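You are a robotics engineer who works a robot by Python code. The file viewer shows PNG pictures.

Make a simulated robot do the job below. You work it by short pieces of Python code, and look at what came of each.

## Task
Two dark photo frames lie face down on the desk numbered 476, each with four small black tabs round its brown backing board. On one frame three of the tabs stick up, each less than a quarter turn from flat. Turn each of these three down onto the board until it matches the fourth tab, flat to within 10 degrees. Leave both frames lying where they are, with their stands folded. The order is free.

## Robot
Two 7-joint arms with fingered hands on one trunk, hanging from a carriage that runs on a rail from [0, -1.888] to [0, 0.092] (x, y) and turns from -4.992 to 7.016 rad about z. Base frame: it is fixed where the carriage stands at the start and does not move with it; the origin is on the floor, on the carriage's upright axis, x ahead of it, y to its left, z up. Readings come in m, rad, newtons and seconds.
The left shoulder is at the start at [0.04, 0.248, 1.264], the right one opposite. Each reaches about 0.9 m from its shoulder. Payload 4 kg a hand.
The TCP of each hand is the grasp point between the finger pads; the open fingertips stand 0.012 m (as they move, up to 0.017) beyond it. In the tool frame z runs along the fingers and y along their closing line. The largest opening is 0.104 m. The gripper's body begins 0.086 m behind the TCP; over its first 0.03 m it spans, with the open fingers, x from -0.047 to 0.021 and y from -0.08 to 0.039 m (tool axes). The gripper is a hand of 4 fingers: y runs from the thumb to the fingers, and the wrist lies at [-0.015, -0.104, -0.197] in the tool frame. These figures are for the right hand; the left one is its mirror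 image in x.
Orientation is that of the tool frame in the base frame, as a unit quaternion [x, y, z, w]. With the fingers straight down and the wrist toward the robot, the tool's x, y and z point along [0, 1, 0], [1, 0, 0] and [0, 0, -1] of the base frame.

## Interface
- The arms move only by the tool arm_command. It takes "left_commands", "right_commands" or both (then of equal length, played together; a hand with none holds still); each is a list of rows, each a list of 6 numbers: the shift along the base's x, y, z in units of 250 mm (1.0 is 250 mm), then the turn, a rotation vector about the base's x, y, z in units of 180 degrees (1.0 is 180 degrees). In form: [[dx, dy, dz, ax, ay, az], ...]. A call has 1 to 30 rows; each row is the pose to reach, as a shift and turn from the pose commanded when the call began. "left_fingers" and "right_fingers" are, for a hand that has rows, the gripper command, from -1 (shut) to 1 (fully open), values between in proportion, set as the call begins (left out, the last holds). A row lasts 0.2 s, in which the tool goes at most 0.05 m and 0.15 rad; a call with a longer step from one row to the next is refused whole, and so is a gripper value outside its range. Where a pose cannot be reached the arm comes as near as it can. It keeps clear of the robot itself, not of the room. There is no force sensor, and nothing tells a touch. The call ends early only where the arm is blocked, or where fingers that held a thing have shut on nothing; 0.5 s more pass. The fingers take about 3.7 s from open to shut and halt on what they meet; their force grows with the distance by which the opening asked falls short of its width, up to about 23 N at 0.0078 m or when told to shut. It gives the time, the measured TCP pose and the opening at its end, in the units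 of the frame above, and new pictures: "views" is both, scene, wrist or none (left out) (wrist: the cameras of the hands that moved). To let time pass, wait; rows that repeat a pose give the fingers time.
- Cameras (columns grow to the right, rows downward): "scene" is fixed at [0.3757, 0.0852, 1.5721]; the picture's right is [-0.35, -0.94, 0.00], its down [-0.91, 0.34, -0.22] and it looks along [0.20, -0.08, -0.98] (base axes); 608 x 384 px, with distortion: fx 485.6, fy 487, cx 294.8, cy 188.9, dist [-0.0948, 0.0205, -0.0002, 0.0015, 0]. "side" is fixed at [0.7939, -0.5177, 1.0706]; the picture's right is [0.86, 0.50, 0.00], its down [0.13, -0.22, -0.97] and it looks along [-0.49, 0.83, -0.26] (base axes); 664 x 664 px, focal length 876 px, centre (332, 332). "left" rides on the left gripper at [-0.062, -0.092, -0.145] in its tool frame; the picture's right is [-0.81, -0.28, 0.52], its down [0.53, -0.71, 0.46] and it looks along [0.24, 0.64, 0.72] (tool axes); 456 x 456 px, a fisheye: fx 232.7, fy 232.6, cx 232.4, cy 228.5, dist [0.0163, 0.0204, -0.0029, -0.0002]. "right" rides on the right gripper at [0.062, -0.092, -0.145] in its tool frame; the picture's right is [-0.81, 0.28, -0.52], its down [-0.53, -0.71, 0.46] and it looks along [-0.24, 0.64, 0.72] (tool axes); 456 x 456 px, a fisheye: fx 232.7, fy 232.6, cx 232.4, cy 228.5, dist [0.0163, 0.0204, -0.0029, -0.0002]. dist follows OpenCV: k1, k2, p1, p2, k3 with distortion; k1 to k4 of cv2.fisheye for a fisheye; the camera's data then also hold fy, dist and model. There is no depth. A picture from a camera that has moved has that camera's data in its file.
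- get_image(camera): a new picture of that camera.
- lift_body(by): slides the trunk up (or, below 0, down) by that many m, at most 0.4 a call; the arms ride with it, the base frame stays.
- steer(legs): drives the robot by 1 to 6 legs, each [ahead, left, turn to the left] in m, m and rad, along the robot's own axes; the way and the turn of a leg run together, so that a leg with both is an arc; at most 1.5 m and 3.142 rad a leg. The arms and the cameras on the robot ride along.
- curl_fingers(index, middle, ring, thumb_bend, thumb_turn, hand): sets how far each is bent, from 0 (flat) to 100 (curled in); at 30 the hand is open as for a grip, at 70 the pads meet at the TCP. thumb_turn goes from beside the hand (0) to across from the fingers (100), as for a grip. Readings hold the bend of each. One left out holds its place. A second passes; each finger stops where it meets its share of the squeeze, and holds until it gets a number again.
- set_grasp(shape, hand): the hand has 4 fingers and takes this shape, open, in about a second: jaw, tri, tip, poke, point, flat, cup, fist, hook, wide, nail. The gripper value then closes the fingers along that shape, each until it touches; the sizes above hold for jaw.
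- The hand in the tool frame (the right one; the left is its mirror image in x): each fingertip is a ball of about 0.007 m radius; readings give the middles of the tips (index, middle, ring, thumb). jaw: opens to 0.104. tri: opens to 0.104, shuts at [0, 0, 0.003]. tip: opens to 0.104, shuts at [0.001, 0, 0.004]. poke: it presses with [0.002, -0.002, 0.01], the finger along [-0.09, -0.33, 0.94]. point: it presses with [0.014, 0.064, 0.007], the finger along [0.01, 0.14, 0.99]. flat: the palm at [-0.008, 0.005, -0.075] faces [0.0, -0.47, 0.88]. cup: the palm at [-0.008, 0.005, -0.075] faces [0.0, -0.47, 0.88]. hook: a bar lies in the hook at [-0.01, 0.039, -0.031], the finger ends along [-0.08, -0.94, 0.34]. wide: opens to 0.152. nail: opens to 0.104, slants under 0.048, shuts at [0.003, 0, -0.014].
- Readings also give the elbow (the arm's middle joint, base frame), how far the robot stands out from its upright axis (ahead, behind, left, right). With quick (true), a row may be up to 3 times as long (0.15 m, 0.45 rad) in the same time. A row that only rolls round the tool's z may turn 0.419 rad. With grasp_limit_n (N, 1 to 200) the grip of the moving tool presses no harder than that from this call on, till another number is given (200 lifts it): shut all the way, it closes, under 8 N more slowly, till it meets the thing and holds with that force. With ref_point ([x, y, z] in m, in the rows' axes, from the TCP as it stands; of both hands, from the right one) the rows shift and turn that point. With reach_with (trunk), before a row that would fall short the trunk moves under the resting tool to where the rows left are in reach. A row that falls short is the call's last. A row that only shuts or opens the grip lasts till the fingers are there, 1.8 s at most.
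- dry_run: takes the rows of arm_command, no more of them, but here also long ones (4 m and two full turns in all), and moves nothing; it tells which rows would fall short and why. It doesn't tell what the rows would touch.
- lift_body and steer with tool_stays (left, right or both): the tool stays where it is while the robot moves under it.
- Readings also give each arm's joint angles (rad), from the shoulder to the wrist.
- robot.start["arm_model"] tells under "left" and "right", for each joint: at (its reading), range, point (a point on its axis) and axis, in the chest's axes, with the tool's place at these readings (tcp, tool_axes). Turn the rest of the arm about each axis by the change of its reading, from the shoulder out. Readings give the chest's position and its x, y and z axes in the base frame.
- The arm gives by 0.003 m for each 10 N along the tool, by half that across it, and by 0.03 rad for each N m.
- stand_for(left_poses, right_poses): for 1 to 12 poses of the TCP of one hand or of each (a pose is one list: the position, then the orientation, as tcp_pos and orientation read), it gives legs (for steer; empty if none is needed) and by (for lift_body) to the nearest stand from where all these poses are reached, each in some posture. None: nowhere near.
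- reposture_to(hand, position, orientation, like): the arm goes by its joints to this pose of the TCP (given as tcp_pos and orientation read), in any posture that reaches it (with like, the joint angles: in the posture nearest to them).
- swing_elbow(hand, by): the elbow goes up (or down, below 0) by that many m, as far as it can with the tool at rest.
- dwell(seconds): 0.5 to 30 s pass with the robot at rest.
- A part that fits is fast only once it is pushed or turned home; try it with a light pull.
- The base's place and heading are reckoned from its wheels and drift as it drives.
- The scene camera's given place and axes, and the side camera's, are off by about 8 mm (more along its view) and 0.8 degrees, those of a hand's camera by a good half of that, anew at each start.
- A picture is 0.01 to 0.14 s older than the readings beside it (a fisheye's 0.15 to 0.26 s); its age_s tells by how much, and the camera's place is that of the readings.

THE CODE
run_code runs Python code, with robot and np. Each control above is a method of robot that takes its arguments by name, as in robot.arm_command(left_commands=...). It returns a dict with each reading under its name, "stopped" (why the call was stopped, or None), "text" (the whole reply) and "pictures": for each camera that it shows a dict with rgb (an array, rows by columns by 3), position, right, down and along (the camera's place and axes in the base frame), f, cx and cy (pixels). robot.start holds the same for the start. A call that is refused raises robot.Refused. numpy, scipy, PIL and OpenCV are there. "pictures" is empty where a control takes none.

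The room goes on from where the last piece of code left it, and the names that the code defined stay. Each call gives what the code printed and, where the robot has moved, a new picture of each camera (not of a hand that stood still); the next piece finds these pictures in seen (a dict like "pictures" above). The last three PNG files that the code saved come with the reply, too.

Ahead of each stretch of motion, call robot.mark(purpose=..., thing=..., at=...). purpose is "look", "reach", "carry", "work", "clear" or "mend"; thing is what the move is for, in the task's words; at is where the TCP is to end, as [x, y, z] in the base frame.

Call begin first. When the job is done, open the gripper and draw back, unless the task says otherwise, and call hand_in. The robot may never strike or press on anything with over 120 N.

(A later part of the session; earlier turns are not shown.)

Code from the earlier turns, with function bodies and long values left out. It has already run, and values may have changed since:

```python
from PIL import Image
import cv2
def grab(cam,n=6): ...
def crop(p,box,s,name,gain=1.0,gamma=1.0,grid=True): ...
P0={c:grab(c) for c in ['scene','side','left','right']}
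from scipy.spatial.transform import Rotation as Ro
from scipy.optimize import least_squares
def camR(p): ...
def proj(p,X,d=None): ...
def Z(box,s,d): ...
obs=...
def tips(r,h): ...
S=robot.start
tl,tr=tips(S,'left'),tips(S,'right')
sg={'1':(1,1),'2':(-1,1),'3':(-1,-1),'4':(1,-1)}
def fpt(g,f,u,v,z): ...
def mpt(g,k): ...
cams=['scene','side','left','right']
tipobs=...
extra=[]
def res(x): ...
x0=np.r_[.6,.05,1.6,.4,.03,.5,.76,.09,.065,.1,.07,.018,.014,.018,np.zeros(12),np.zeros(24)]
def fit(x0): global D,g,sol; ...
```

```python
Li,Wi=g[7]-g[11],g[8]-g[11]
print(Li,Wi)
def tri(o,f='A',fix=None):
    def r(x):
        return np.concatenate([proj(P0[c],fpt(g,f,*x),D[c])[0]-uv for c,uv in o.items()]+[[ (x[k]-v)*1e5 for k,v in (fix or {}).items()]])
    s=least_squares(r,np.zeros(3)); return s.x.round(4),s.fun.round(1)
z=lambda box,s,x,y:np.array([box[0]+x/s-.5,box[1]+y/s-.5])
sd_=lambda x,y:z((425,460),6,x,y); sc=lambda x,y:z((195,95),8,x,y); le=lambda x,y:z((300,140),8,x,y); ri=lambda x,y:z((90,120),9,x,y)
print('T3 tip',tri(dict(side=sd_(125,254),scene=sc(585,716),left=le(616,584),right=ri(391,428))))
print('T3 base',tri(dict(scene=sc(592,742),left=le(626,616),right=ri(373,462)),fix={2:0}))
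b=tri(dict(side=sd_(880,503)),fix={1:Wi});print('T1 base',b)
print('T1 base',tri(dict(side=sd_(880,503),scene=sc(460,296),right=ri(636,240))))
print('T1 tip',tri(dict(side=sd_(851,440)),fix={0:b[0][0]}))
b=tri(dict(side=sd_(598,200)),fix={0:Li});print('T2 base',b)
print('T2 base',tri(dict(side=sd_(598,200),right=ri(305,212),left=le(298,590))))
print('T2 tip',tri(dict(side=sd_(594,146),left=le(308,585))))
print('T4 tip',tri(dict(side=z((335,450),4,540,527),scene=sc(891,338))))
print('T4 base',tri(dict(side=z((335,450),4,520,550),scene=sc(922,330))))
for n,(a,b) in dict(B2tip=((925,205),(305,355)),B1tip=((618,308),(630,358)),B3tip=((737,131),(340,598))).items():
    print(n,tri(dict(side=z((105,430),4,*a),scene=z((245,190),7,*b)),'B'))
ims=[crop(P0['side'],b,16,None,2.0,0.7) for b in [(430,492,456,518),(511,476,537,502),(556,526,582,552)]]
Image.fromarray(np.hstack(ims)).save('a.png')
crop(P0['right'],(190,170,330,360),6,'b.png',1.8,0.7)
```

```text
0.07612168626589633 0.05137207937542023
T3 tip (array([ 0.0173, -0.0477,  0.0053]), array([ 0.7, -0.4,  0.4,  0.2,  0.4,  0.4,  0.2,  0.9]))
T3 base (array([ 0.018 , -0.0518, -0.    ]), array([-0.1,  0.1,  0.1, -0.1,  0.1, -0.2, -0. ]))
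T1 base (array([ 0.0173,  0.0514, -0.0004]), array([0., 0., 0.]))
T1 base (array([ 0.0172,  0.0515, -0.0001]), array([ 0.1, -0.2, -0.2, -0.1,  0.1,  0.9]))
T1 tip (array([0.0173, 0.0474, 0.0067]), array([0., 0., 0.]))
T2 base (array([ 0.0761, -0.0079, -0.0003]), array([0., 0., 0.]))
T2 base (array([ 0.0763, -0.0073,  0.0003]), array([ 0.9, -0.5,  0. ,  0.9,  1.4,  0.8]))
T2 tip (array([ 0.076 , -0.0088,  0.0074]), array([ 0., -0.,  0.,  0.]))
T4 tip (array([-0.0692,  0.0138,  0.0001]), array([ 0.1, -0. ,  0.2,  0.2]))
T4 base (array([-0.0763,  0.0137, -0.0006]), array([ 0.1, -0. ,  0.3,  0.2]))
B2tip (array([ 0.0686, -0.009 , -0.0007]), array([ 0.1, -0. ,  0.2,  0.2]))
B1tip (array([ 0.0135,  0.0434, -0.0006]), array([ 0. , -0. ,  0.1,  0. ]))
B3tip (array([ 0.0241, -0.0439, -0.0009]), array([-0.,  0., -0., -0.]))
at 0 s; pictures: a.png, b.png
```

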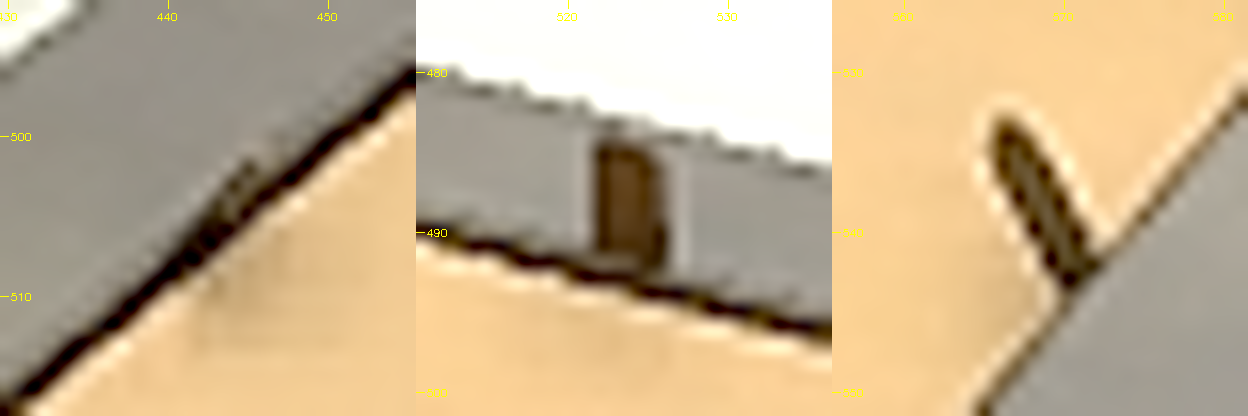

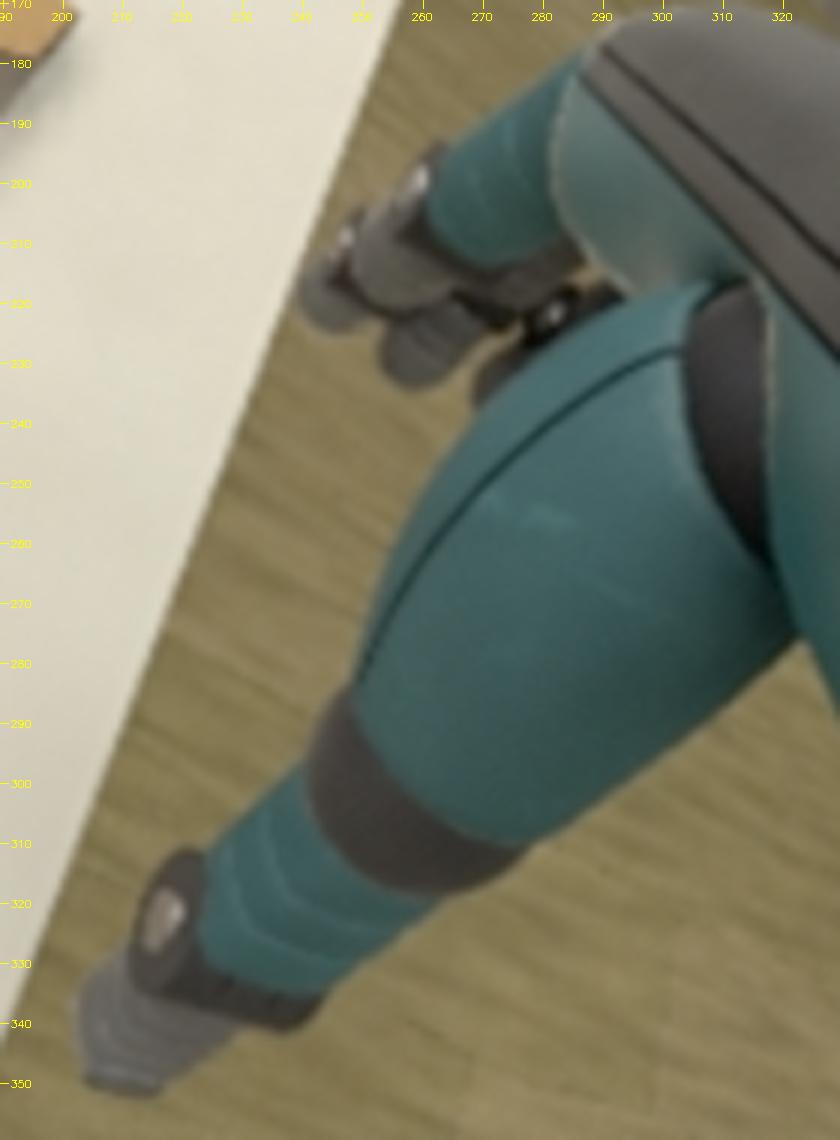

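```python
tabs={'T1':(np.array([.0173,Wi]),np.array([0,-1.])),'T2':(np.array([Li,-.0080]),np.array([-1.,0])),'T3':(np.array([.0177,-Wi]),np.array([0,1.]))}
def tp(t,s,h,l=0):
    b,d=tabs[t]; q=b+s*d+l*np.array([-d[1],d[0]]); return fpt(g,'A',q[0],q[1],h)
for t in tabs: print(t,tp(t,0,0))
robot.mark(purpose='reach',thing='first raised tab',at=tp('T1',0,.035).tolist())
r=robot.set_grasp(shape='poke',hand='left'); print(r['text'])
p=grab('side',3); crop(p,(375,20,550,205),6,'a.png',1.5,0.8)
print(proj(p,tips(r,'left'),D['side']))
```

```text
T1 [0.66298786 0.04602006 0.76392199]
T2 [0.60775678 0.10874615 0.76392199]
T3 [0.56050916 0.05341178 0.76392199]
t: 1.6
left_tcp_pos: [0.4813, 0.2431, 0.9978]
left_orientation: [0.707, 0.707, 0.0, 0.001]
left_width: 0.0
left_shape: poke
left_bend: [65.0, 92.0, 92.0, 100.0, 93.0]
left_fingertips: [[-0.0017, 0.0069, 0.0051], [0.0094, -0.0027, -0.0452], [0.0246, -0.0063, -0.0501], [-0.0107, 0.0019, -0.0385]]
left_joint angles: [0.243, 0.66, -0.26, 2.262, 0.461, -1.632, 0.579]
left_elbow: [0.1323, 0.4405, 1.0149]
right_tcp_pos: [0.3675, -0.1276, 0.9576]
right_orientation: [0.707, 0.707, 0.0, 0.0]
right_width: 0.104
right_shape: jaw
right_bend: [30.0, 30.0, 30.0, 30.0, 97.0]
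right_fingertips: [[0.0064, 0.0582, 0.0029], [-0.0104, 0.0589, 0.0039], [-0.0281, 0.0593, -0.0005], [0.0002, -0.0582, 0.0017]]
right_joint angles: [-0.175, 0.086, -0.438, 2.51, -0.262, -1.714, 0.326]
right_elbow: [0.0104, -0.2635, 0.9375]
trunk travel left (down, up): [-0.386, 0.377]
robot x, y, heading: [-0.0007, 0.0012, 0.001]
stands out: [0.525, 0.094, 0.52, 0.334]
chest position: [-0.0004, 0.001, 1.2638]
chest axes: [[1.0, 0.0, 0.0], [0.0, 1.0, 0.0], [0.0, 0.0, 1.0]]
[[457.62582855 183.02513843]
 [454.27765108 126.72006842]
 [457.14086927 120.85410645]
 [450.17370231 135.02232758]]
at 2 s; pictures: scene, left, side, a.png
```

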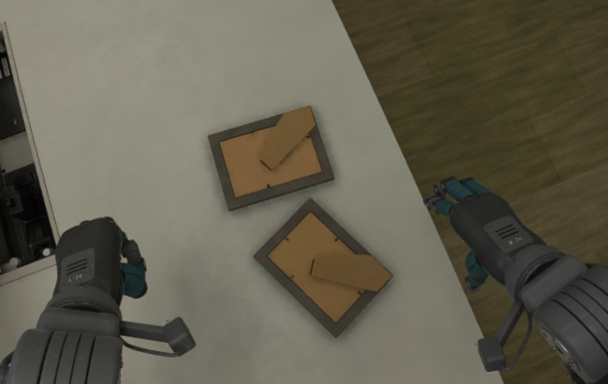

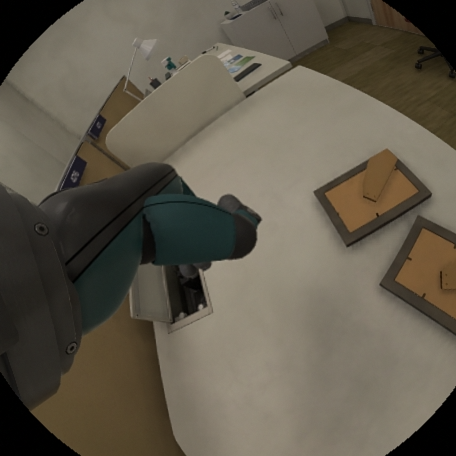

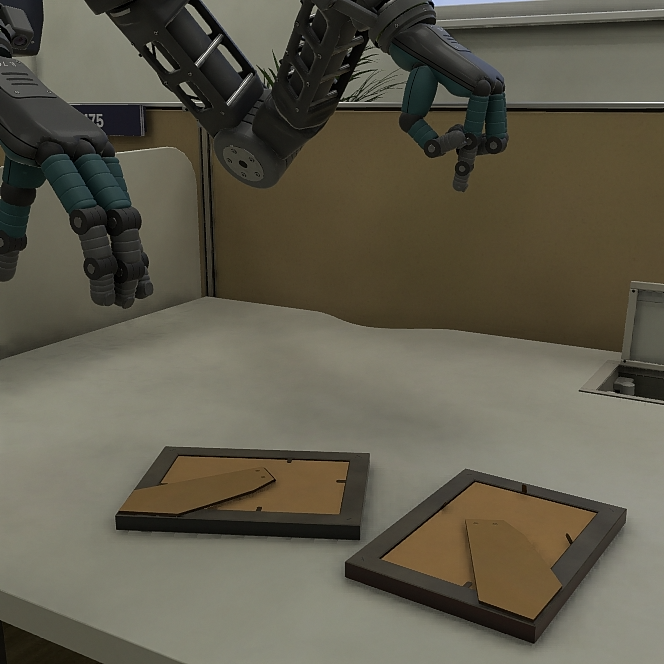

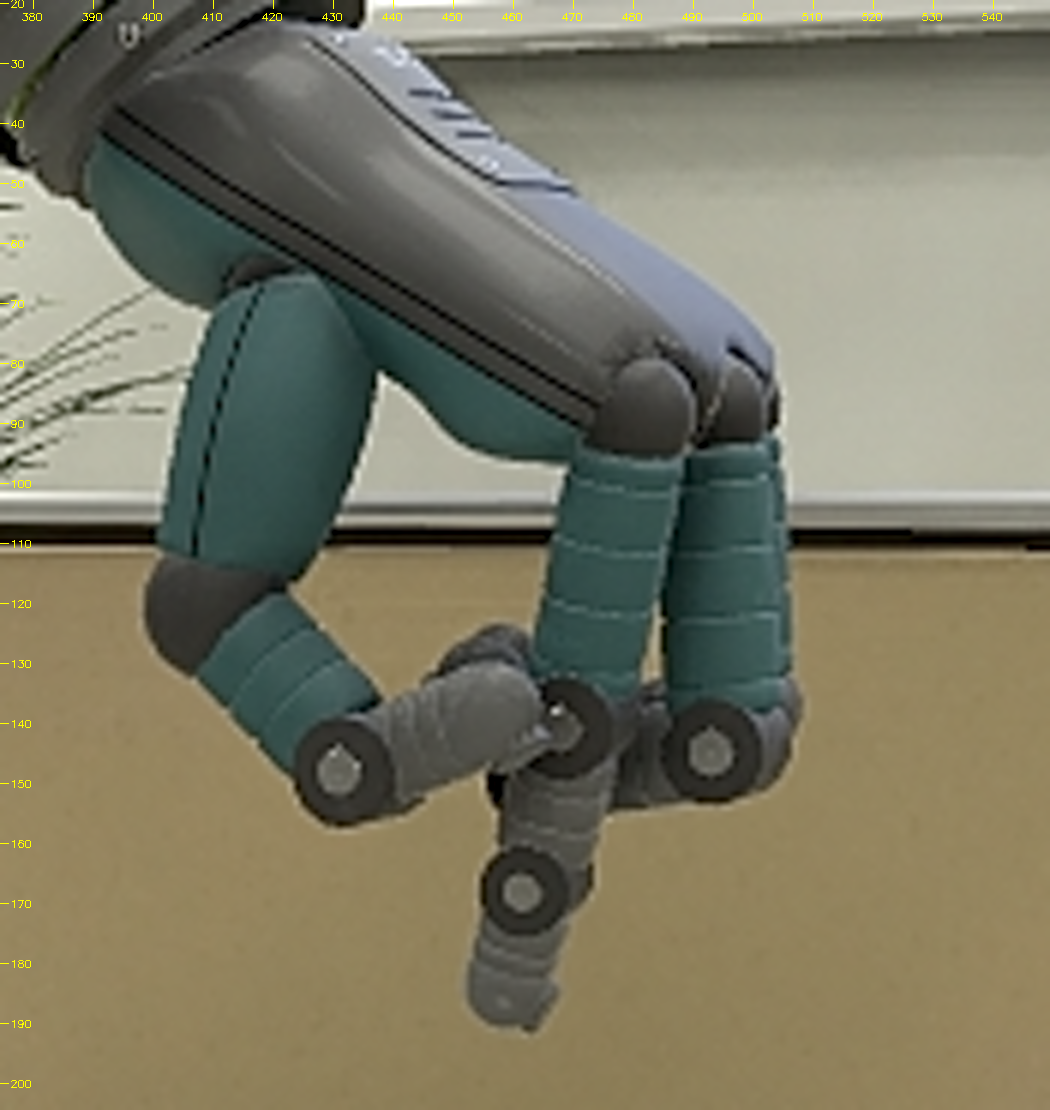

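```python
from scipy.spatial.transform import Slerp
cmd_p=np.array(S['left_tcp_pos']); cmd_R=Ro.from_quat([.70711,.70711,0,0])
Rw=Ro.from_euler('z',-25,degrees=True)*Ro.from_euler('y',-23,degrees=True)*cmd_R
ball=np.array([-0.0017,0.0075,0.0051])
corr=np.zeros(3)
def tcp_for(c): return np.array(c)+corr-Rw.apply(ball)
def rows_for(ps,Rs=None):
    Rs=Rs or [cmd_R]*len(ps)
    return [list(map(float,np.r_[(p-cmd_p)/.25,(R*cmd_R.inv()).as_rotvec()/np.pi])) for p,R in zip(ps,Rs)]
def go(ps,Rs=None):
    global cmd_p,cmd_R,last
    r=robot.arm_command(left_commands=rows_for(ps,Rs)); last=r
    cmd_p=np.array(ps[-1]); cmd_R=Rs[-1] if Rs else cmd_R
    print('stopped',r['stopped'],'t',r['t'],'tcp',r['left_tcp_pos'],'err mm',((np.array(r['left_tcp_pos'])-cmd_p)*1e3).round(1),'rot',(Ro.from_quat(r['left_orientation'])*cmd_R.inv()).as_rotvec().round(4),'tip',r['left_fingertips'][0],r['left_bend'],'elbow',r['left_elbow'])
    return r
def loc(t,X):
    o=tp(t,0,0); return (np.array([(X-o)@(tp(t,1,0)-o),(X-o)[2],(X-o)@(tp(t,0,0,1)-o)])*1e3).round(1)
goal=tcp_for(tp('T1',-.003,.021))
n=13; s=np.linspace(0,1,n+1)[1:]; s=s*s*(3-2*s)
c1=goal+np.array([-.01,.01,.10])
ps=[(1-a)**2*cmd_p+2*a*(1-a)*c1+a*a*goal for a in s]
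sl=Slerp([0,1],Ro.concatenate([cmd_R,Rw])); Rs=[sl(min(1,a/.9)) for a in s]
print(goal,np.linalg.norm(np.diff([cmd_p]+ps,axis=0),axis=1).max())
print(robot.dry_run(left_commands=rows_for(ps+[tcp_for(tp(t,.005,.004)) for t in tabs],Rs+[Rw]*3))['text'])
```

```text
[0.65863638 0.05111644 0.78668609] 0.04419300366707913
every row is in reach
left fingertips at the last pose, as now bent (base frame): [[0.565, 0.055, 0.767], [0.544, 0.076, 0.809], [0.545, 0.093, 0.812], [0.541, 0.055, 0.804]]
at 2 s; pictures: scene, side
```

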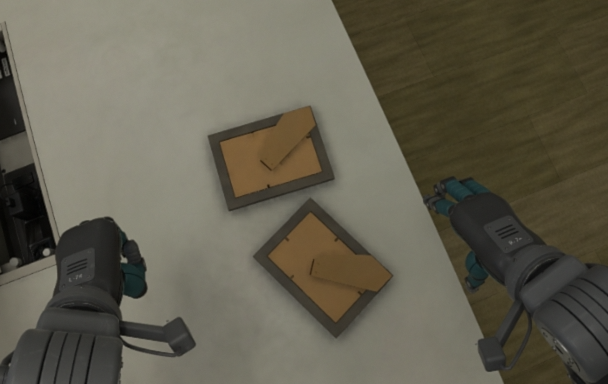

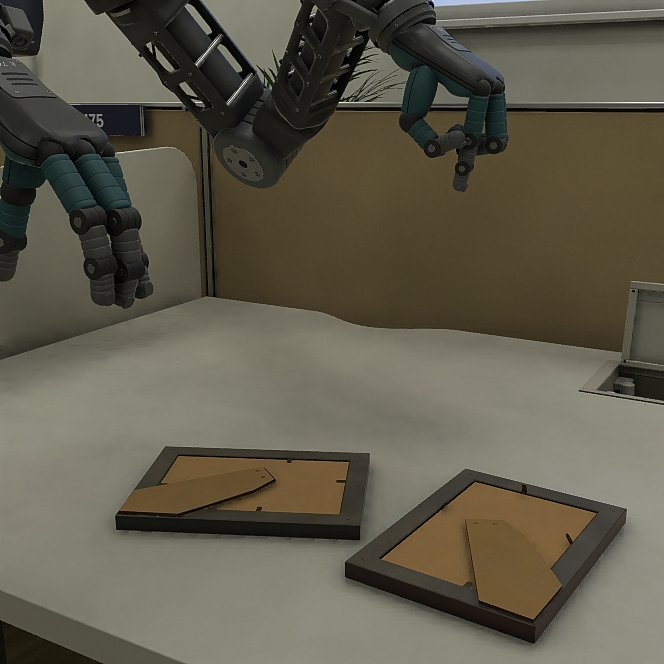

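```python
robot.mark(purpose='reach',thing='first raised tab',at=goal.tolist())
r=go(ps,Rs)
def look(t,wrist=True):
    global Q
    Q={c:grab(c,4) for c in (cams if wrist else ['side','right','scene'])}
    X=tips(last,'left')[0]; print('tip loc (in,up,lat) mm',loc(t,X))
    for c,nm,hw,s in [('side','a.png',40,12),('right','b.png',25,18)]:
        u,v=proj(Q[c],tp(t,0,.008),D[c])[0].astype(int); box=(u-hw,v-hw,u+hw,v+hw)
        a=crop(Q[c],box,s,None,1.7,0.75)
        for Y,col in [(X,(255,0,0)),(tp(t,0,0),(0,255,0)),(tp(t,.0077,-.0007),(0,128,255))]:
            q=(proj(Q[c],Y,D[c])[0]-box[:2]+.5)*s; cv2.circle(a,tuple(int(k) for k in q),2,col,-1)
        print(c,box,s,'tip px',(proj(Q[c],X,D[c])[0]-box[:2]+.5)*s)
        Image.fromarray(a).save(nm)
    if wrist: crop(Q['left'],(170,130,456,416),4,'c.png',1.6,.8)
look('T1')
```

```text
stopped None t 4.7 tcp [0.6586, 0.0525, 0.7855] err mm [-0.   1.4 -1.2] rot [-0.0012  0.0035 -0.0048] tip [-0.0023, 0.0003, 0.0031] [71.0, 93.0, 95.0, 100.0, 100.0] elbow [0.2062, 0.3067, 0.9918]
tip loc (in,up,lat) mm [ 4.3 18.8  3.5]
side (np.int64(531), np.int64(492), np.int64(611), np.int64(572)) 12 tip px [458.88660625 284.89149384]
right (np.int64(136), np.int64(119), np.int64(186), np.int64(169)) 18 tip px [451.7248162  403.88045075]
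at 5 s; pictures: scene, left, side, a.png, b.png, c.png
```

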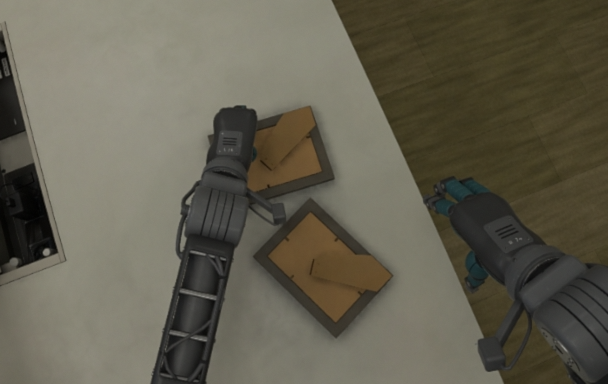

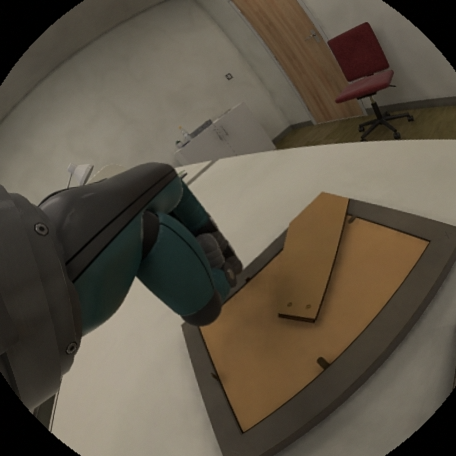

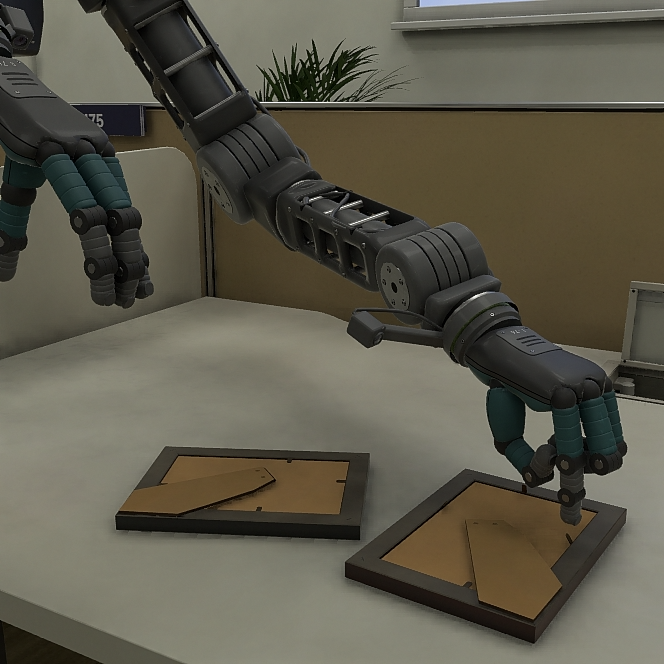

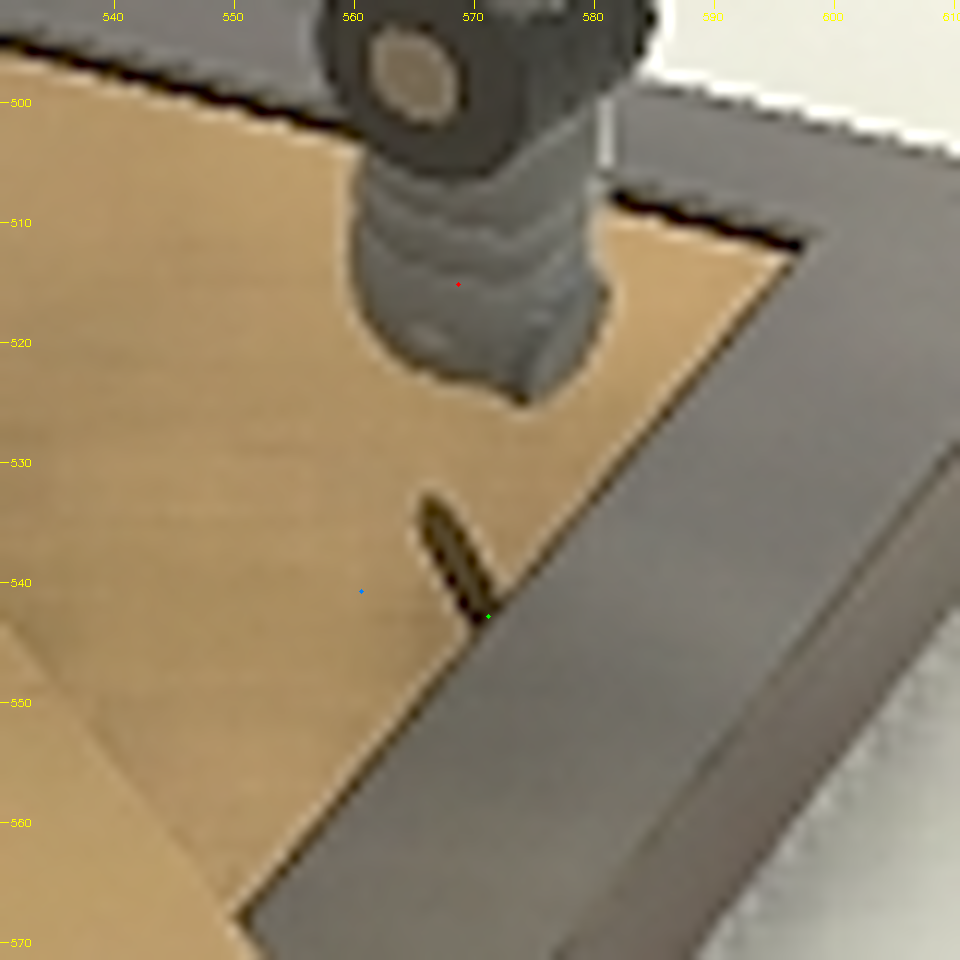

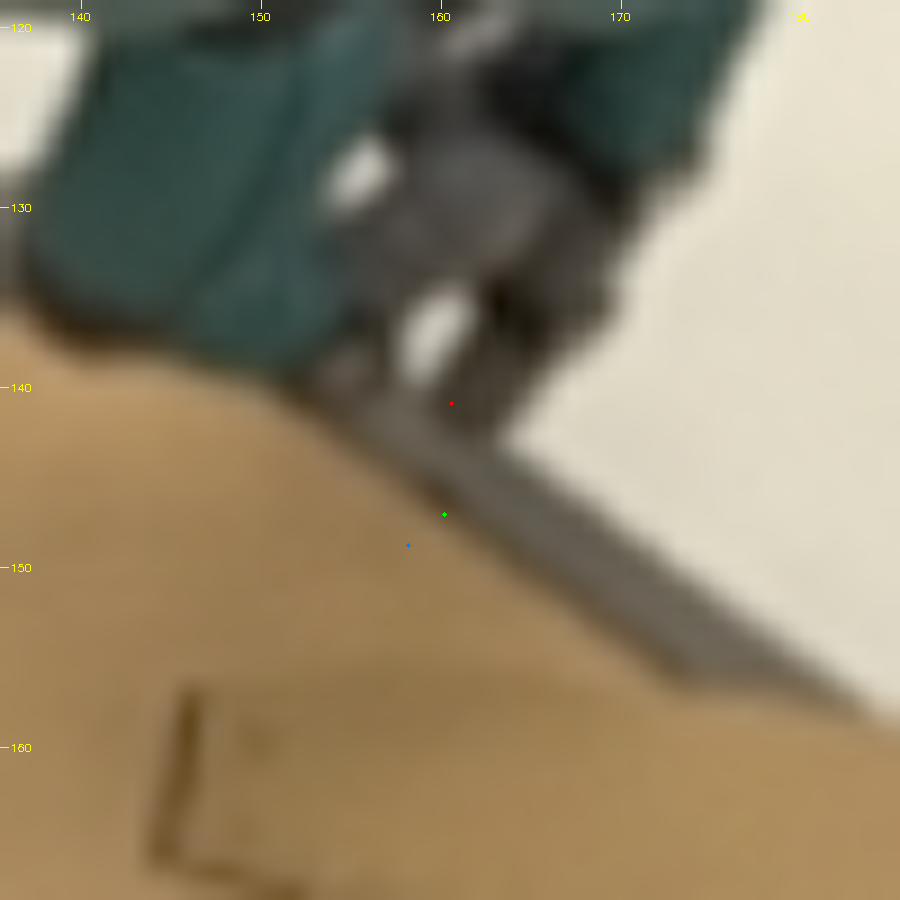

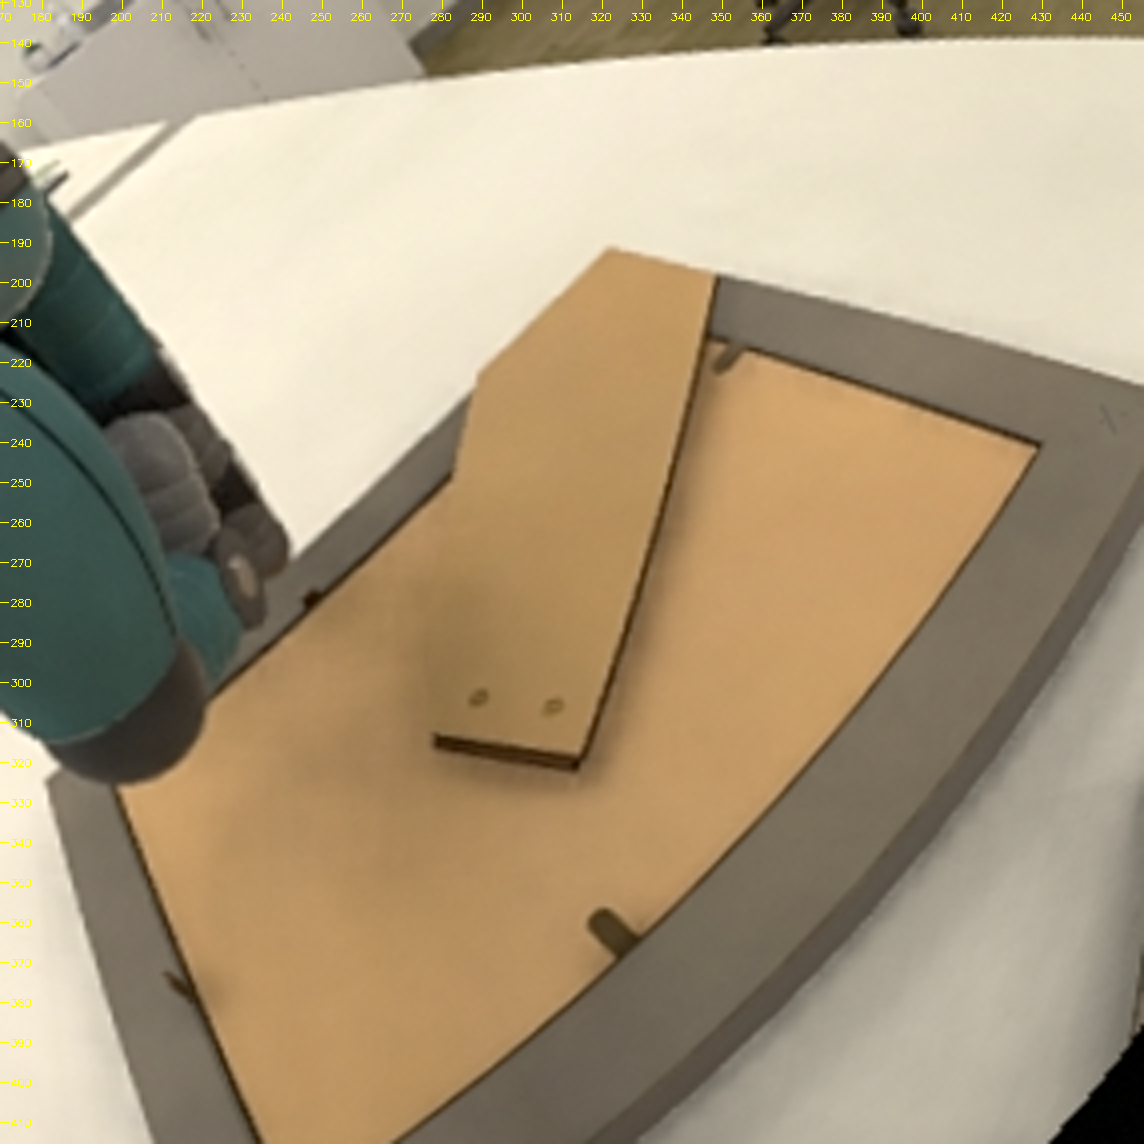

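```python
Q1=Q; r1=last
extra=[('left',Q1['left'],Z((170,130),4,dict(Ai3=(1043,444),Ao1=(46,778),Ar1=(479,698),Ar2=(553,707))))]
for k,v in extra[0][2].items(): print(k,proj(Q1['left'],mpt(g,k),D['left'])[0]-v)
tipobs=tipobs[:4]+[('side',Q1['side'],tips(r1,'left')[0],z((531,492),12,455,279),0.7)]
fit(sol.x)
Li,Wi=g[7]-g[11],g[8]-g[11]
for k,v in extra[0][2].items(): print(k,proj(Q1['left'],mpt(g,k),D['left'])[0]-v)
def tri2(o,fix=None,gg=None):
    gg=g if gg is None else gg
    def r(x):
        return np.concatenate([proj(p,fpt(gg,'A',*x),D[c])[0]-uv for c,p,uv in o]+[[ (x[k]-v)*1e5 for k,v in (fix or {}).items()]])
    s=least_squares(r,np.zeros(3)); return s.x.round(4),s.fun.round(1)
l1=lambda x,y:('left',Q1['left'],z((170,130),4,x,y)); s0=lambda x,y:('side',P0['side'],sd_(x,y))
print(Li,Wi)
print('T1 tip',tri2([l1(313,592),s0(851,440)]))
print('T2 tip',tri2([l1(167,973),s0(594,146)]),'base',tri2([l1(192,995),s0(598,200)]))
print('T3 tip',tri2([l1(594,911),s0(125,254)]),'base',tri2([l1(630,947)],{2:0}))
a=crop(Q1['left'],(195,255,345,456),6,None,1.6,.8)
for k in ['Ai4','Ao4']:
    q=(proj(Q1['left'],mpt(g,k),D['left'])[0]-(195,255)+.5)*6; cv2.circle(a,tuple(int(k) for k in q),2,(255,0,0),-1)
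Image.fromarray(a).save('a.png')
```

```text
Ai3 [-1.16347024 -5.10774189]
Ao1 [-1.23394194 -1.86784263]
Ar1 [-0.50669591 -4.11101672]
Ar2 [-0.05555295 -5.2977228 ]
cost 31.086535760432334 178
[ 0.6104  0.0336  1.5025  0.4062  0.019   0.4328  0.763   0.093   0.0683  0.0933  0.0683  0.0168  0.0117  0.0164  0.0084 -0.0033  0.0037  0.0013 -0.0155
  0.0039  0.0083 -0.0028  0.0037  0.0016 -0.015   0.0038]
[0.0006 0.0014 0.0023 0.0009 0.0013 0.0024 0.0008 0.0003 0.0002 0.0003 0.0002 0.0001 0.0002 0.0002]
scene [ 0.0042 -0.0002  0.0132 -0.0011 -0.0048 -0.0129]
side [ 0.0035  0.0024 -0.0078  0.0016  0.0029 -0.0041]
left [ 0.0016 -0.0007  0.0019  0.0125  0.0012 -0.0068]
right [-0.0009 -0.0008 -0.0094 -0.0025  0.0017  0.    ]
Ai3 [-0.43997544 -0.62357989]
Ao1 [-0.09635352  0.57444459]
Ar1 [ 0.08564183 -0.01121678]
Ar2 [ 0.3019921  -0.38170041]
0.07620649891950541 0.051487611758695984
T1 tip (array([0.0171, 0.0471, 0.0061]), array([-1.1, -0.3, -0.7,  0.7]))
T2 tip (array([ 0.0754, -0.0084,  0.008 ]), array([ 0.3,  0.1,  0.3, -0.3])) base (array([ 0.0773, -0.0082, -0.0006]), array([ 0.2,  0.1,  0.2, -0.2]))
T3 tip (array([ 0.0176, -0.0472,  0.0057]), array([ 1.1,  0.3,  1.6, -0.7])) base (array([ 0.018 , -0.0514,  0.    ]), array([ 0., -0.,  0.]))
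at 5 s; pictures: a.png
```

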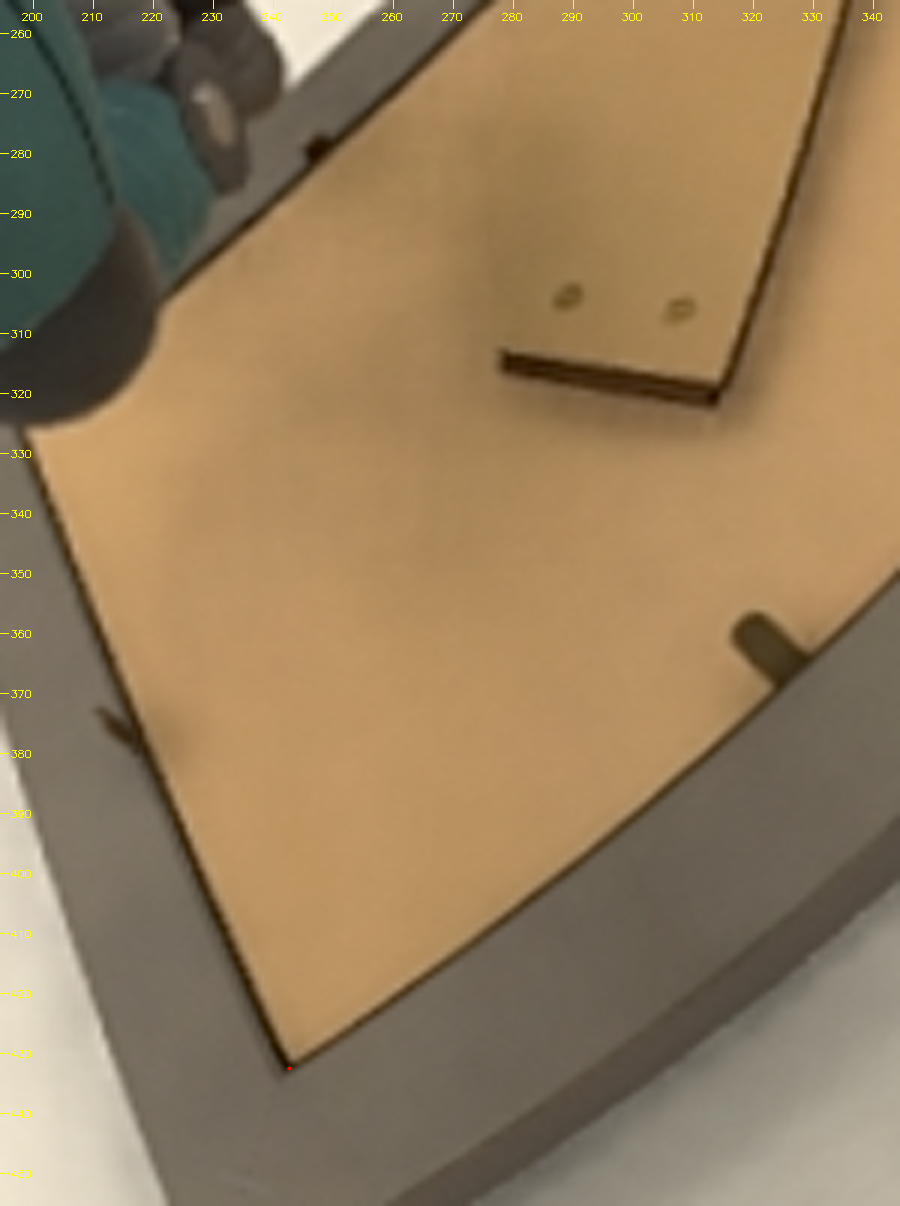

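```python
a=crop(P0['left'],(170,190,290,360),7,None,1.8,.7)
for Y in tl:
    q=(proj(P0['left'],Y,D['left'])[0]-(170,190)+.5)*7; cv2.circle(a,tuple(int(k) for k in q),2,(255,0,0),-1); cv2.circle(a,tuple(int(k) for k in q),int(7*232*.006/np.linalg.norm(Y-P0['left']['position'])),(255,0,0),1); print(q)
Image.fromarray(a).save('a.png')
a=crop(P0['right'],(190,190,310,360),7,None,1.8,.7)
for Y in tr:
    q=(proj(P0['right'],Y,D['right'])[0]-(190,190)+.5)*7; cv2.circle(a,tuple(int(k) for k in q),2,(255,0,0),-1); cv2.circle(a,tuple(int(k) for k in q),int(7*232*.006/np.linalg.norm(Y-P0['right']['position'])),(255,0,0),1); print(q)
Image.fromarray(a).save('b.png')
a=crop(Q1['left'],(205,235,275,305),14,None,1.8,.7)
Y=tips(r1,'left')[0]
q=(proj(Q1['left'],Y,D['left'])[0]-(205,235)+.5)*14; cv2.circle(a,tuple(int(k) for k in q),int(14*232*.006/np.linalg.norm(Y-Q1['left']['position'])),(255,0,0),1); print(q)
Image.fromarray(a).save('c.png')
```

```text
[355.12716031 186.47656607]
[258.19462878 254.5153381 ]
[143.75429257 294.57230277]
[ 604.89957745 1077.81741476]
[378.30280558 209.36940453]
[469.61635942 273.42949314]
[583.43067436 322.85845207]
[ 144.34142085 1036.4050404 ]
[420.7166404 482.0256477]
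at 5 s; pictures: a.png, b.png, c.png
```

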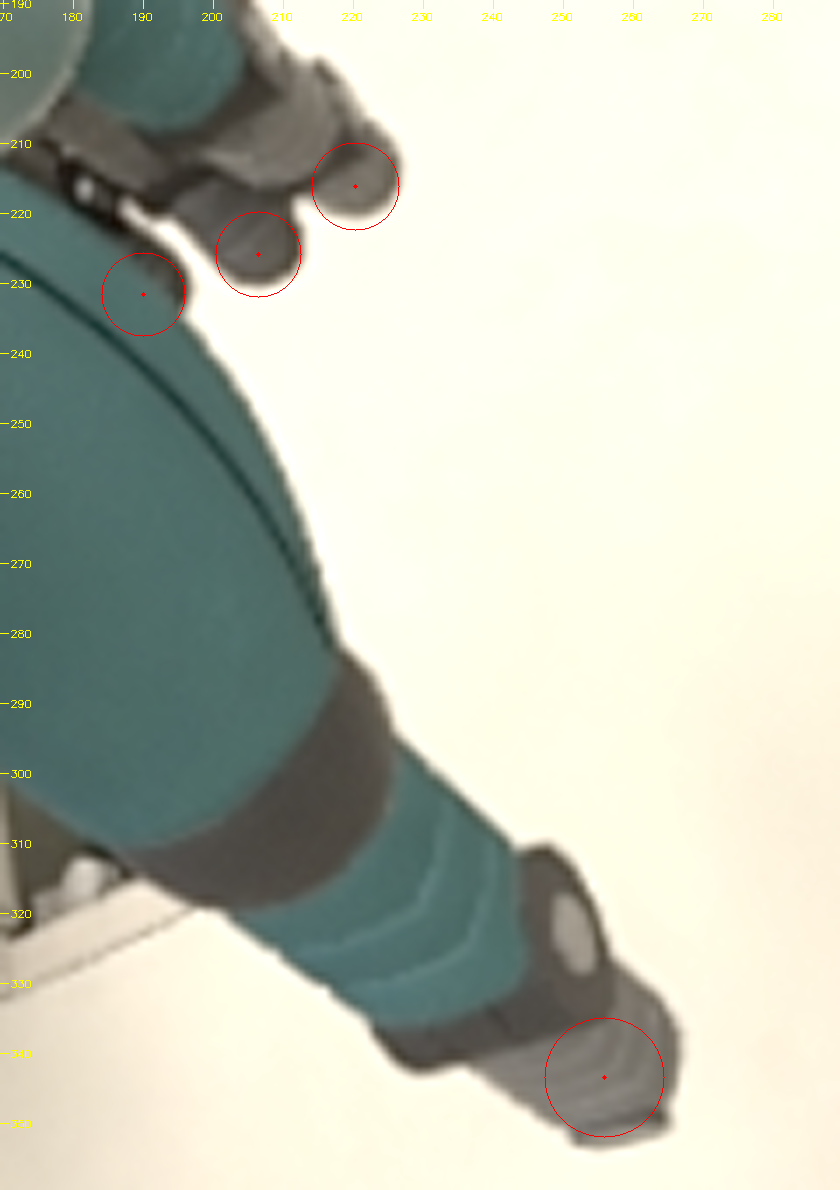

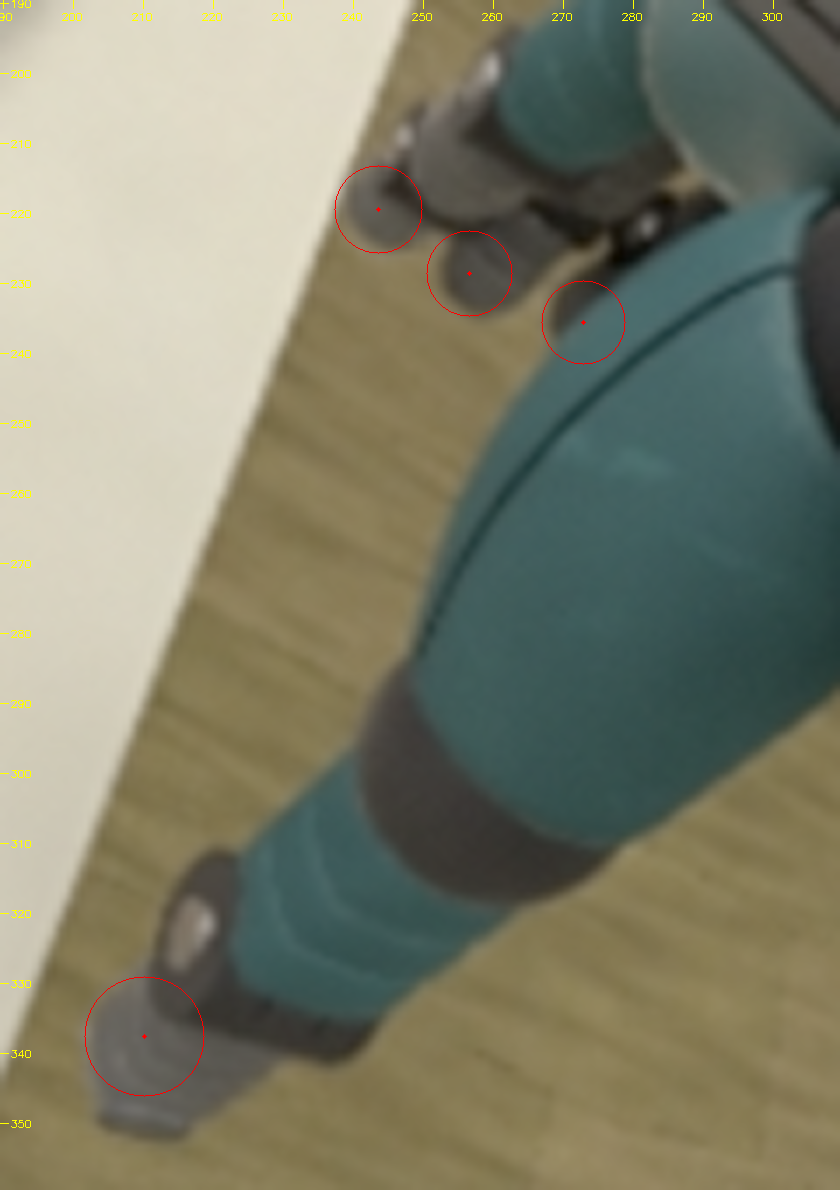

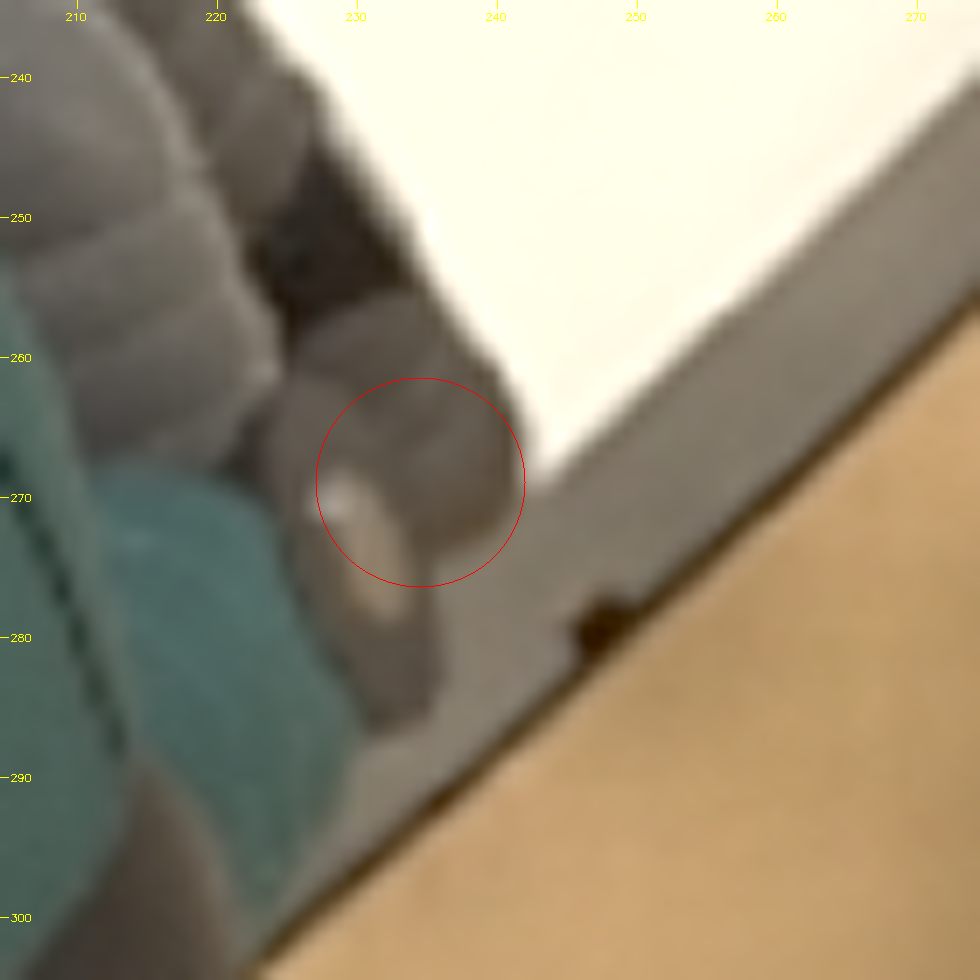

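```python
tipobs=tipobs[:5]+[('left',P0['left'],tl[0],z((170,190),7,357,173),.8),('left',P0['left'],tl[1],z((170,190),7,259,243),.8),('left',Q1['left'],tips(r1,'left')[0],z((205,235),14,424,453),.7),
 ('right',P0['right'],tr[0],z((190,190),7,390,204),.8),('right',P0['right'],tr[1],z((190,190),7,483,270),.8)]
extra[0][2]['Ai4']=z((195,255),6,289,1070)
fit(sol.x); Li,Wi=g[7]-g[11],g[8]-g[11]
l1=lambda x,y:('left',Q1['left'],z((170,130),4,x,y))
print('T1 tip',tri2([l1(313,594),s0(851,440)]))
print('T2 tip',tri2([l1(167,973),s0(594,146)]),'base',tri2([l1(192,995),s0(598,200)]))
print('T3 tip',tri2([l1(594,911),s0(125,254)]),'base',tri2([l1(630,947)],{2:0}))
tabs={'T1':(np.array([.0171,Wi]),np.array([0,-1.])),'T2':(np.array([Li,-.0082]),np.array([-1.,0])),'T3':(np.array([.0179,-Wi]),np.array([0,1.]))}
b=tri2([('left',Q1['left'],z((205,235),14,424,453)),('side',Q1['side'],z((531,492),12,455,279))]); Xb=fpt(g,'A',*b[0]); print(b,loc('T1',Xb),loc('T1',tips(r1,'left')[0]))
print('ball in tool',Ro.from_quat(r1['left_orientation']).inv().apply(Xb-r1['left_tcp_pos']))
ball=np.array([-.0022,.0003,.0031])
Rw=Ro.from_euler('z',-25,degrees=True)*Ro.from_euler('y',-34,degrees=True)*Ro.from_quat([.70711,.70711,0,0])
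corr=np.array([0,-.001,.001])
print(robot.dry_run(left_commands=rows_for([tcp_for(tp(t,.005,.003)) for t in tabs],[Rw]*3))['text'])
```

```text
cost 32.38554570637925 190
[ 0.6099  0.0349  1.5028  0.4053  0.0201  0.4331  0.7622  0.0931  0.0684  0.0935  0.0684  0.0169  0.0117  0.0165  0.0084 -0.0034  0.0037  0.0013 -0.0155
  0.0039  0.0083 -0.0028  0.0037  0.0016 -0.015   0.0039]
[0.0004 0.0004 0.002  0.0005 0.0005 0.0021 0.0004 0.0002 0.0002 0.0002 0.0002 0.0001 0.0002 0.0002]
scene [ 0.0041  0.0003  0.0126 -0.0003 -0.0039 -0.0127]
side [ 0.0037  0.0025 -0.0074  0.0018  0.0033 -0.0041]
left [ 0.0016  0.0008  0.0015  0.0124  0.0032 -0.0067]
right [-0.0025 -0.     -0.0098 -0.0036  0.0015 -0.0005]
T1 tip (array([0.0175, 0.047 , 0.0059]), array([-1.2, -0.3, -0.8,  0.8]))
T2 tip (array([ 0.0754, -0.0084,  0.008 ]), array([ 0.2,  0.1,  0.2, -0.2])) base (array([ 0.0773, -0.0082, -0.0006]), array([ 0.1,  0. ,  0.1, -0.1]))
T3 tip (array([ 0.0176, -0.0472,  0.0057]), array([ 1.1,  0.3,  1.6, -0.7])) base (array([ 0.0179, -0.0514,  0.    ]), array([-0., -0.,  0.]))
(array([0.0182, 0.0479, 0.0207]), array([ 0.1,  0. ,  0. , -0.1])) [ 3.7 20.7  1.1] [ 3.6 20.6  1.1]
ball in tool [-0.00234329  0.0002913   0.00296607]
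every row is in reach
left fingertips at the last pose, as now bent (base frame): [[0.565, 0.056, 0.766], [0.542, 0.079, 0.805], [0.541, 0.097, 0.809], [0.538, 0.064, 0.8]]
at 5 s; pictures: scene, side
```

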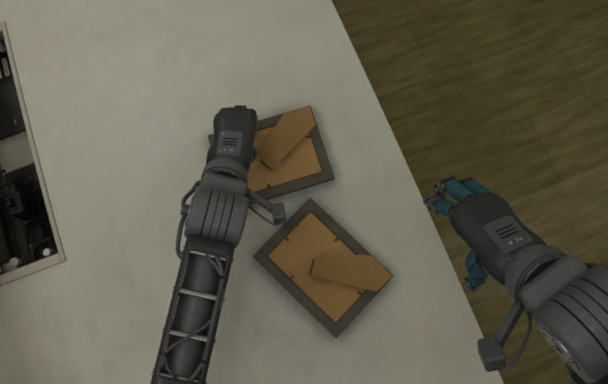

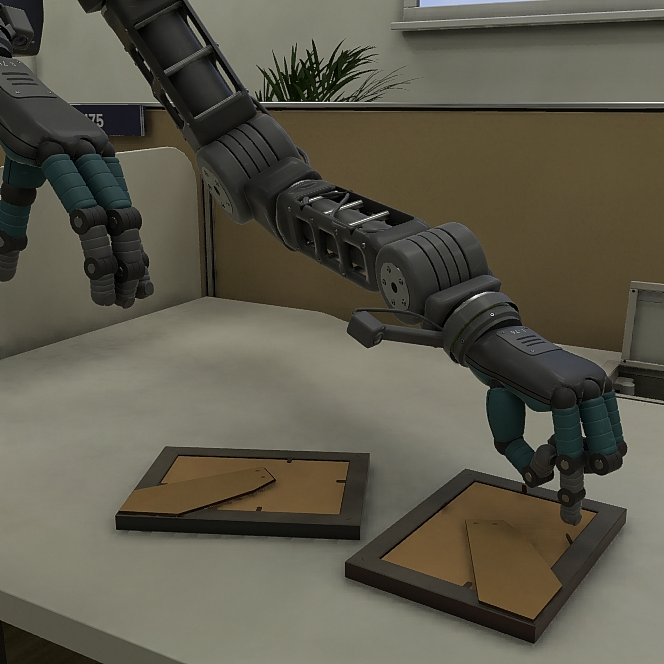

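```python
tabs['T1']=(np.array([.0174,Wi]),np.array([0,-1.]))
goal=tcp_for(tp('T1',0,.0145))
robot.mark(purpose='reach',thing='first raised tab',at=goal.tolist())
sl=Slerp([0,1],Ro.concatenate([cmd_R,Rw]))
r=go([tcp_for(tp('T1',a,b)) for a,b in [(.0028,.020),(.0012,.0185),(.0002,.0165),(0,.0145)]],[sl(a) for a in (.25,.65,.95,1)])
look('T1')
```

```text
stopped None t 6.1 tcp [0.6622, 0.0522, 0.7784] err mm [ 0.6  1.6 -1.7] rot [-0.0045  0.005   0.0008] tip [-0.0023, 0.0003, 0.0031] [71.0, 93.0, 95.0, 100.0, 100.0] elbow [0.1817, 0.2941, 0.9757]
tip loc (in,up,lat) mm [-0.5 13.8  0.6]
side (np.int64(531), np.int64(492), np.int64(611), np.int64(572)) 12 tip px [515.06799443 403.50411155]
right (np.int64(136), np.int64(119), np.int64(186), np.int64(169)) 18 tip px [479.29005452 428.07444775]
at 6 s; pictures: scene, left, side, a.png, b.png, c.png
```

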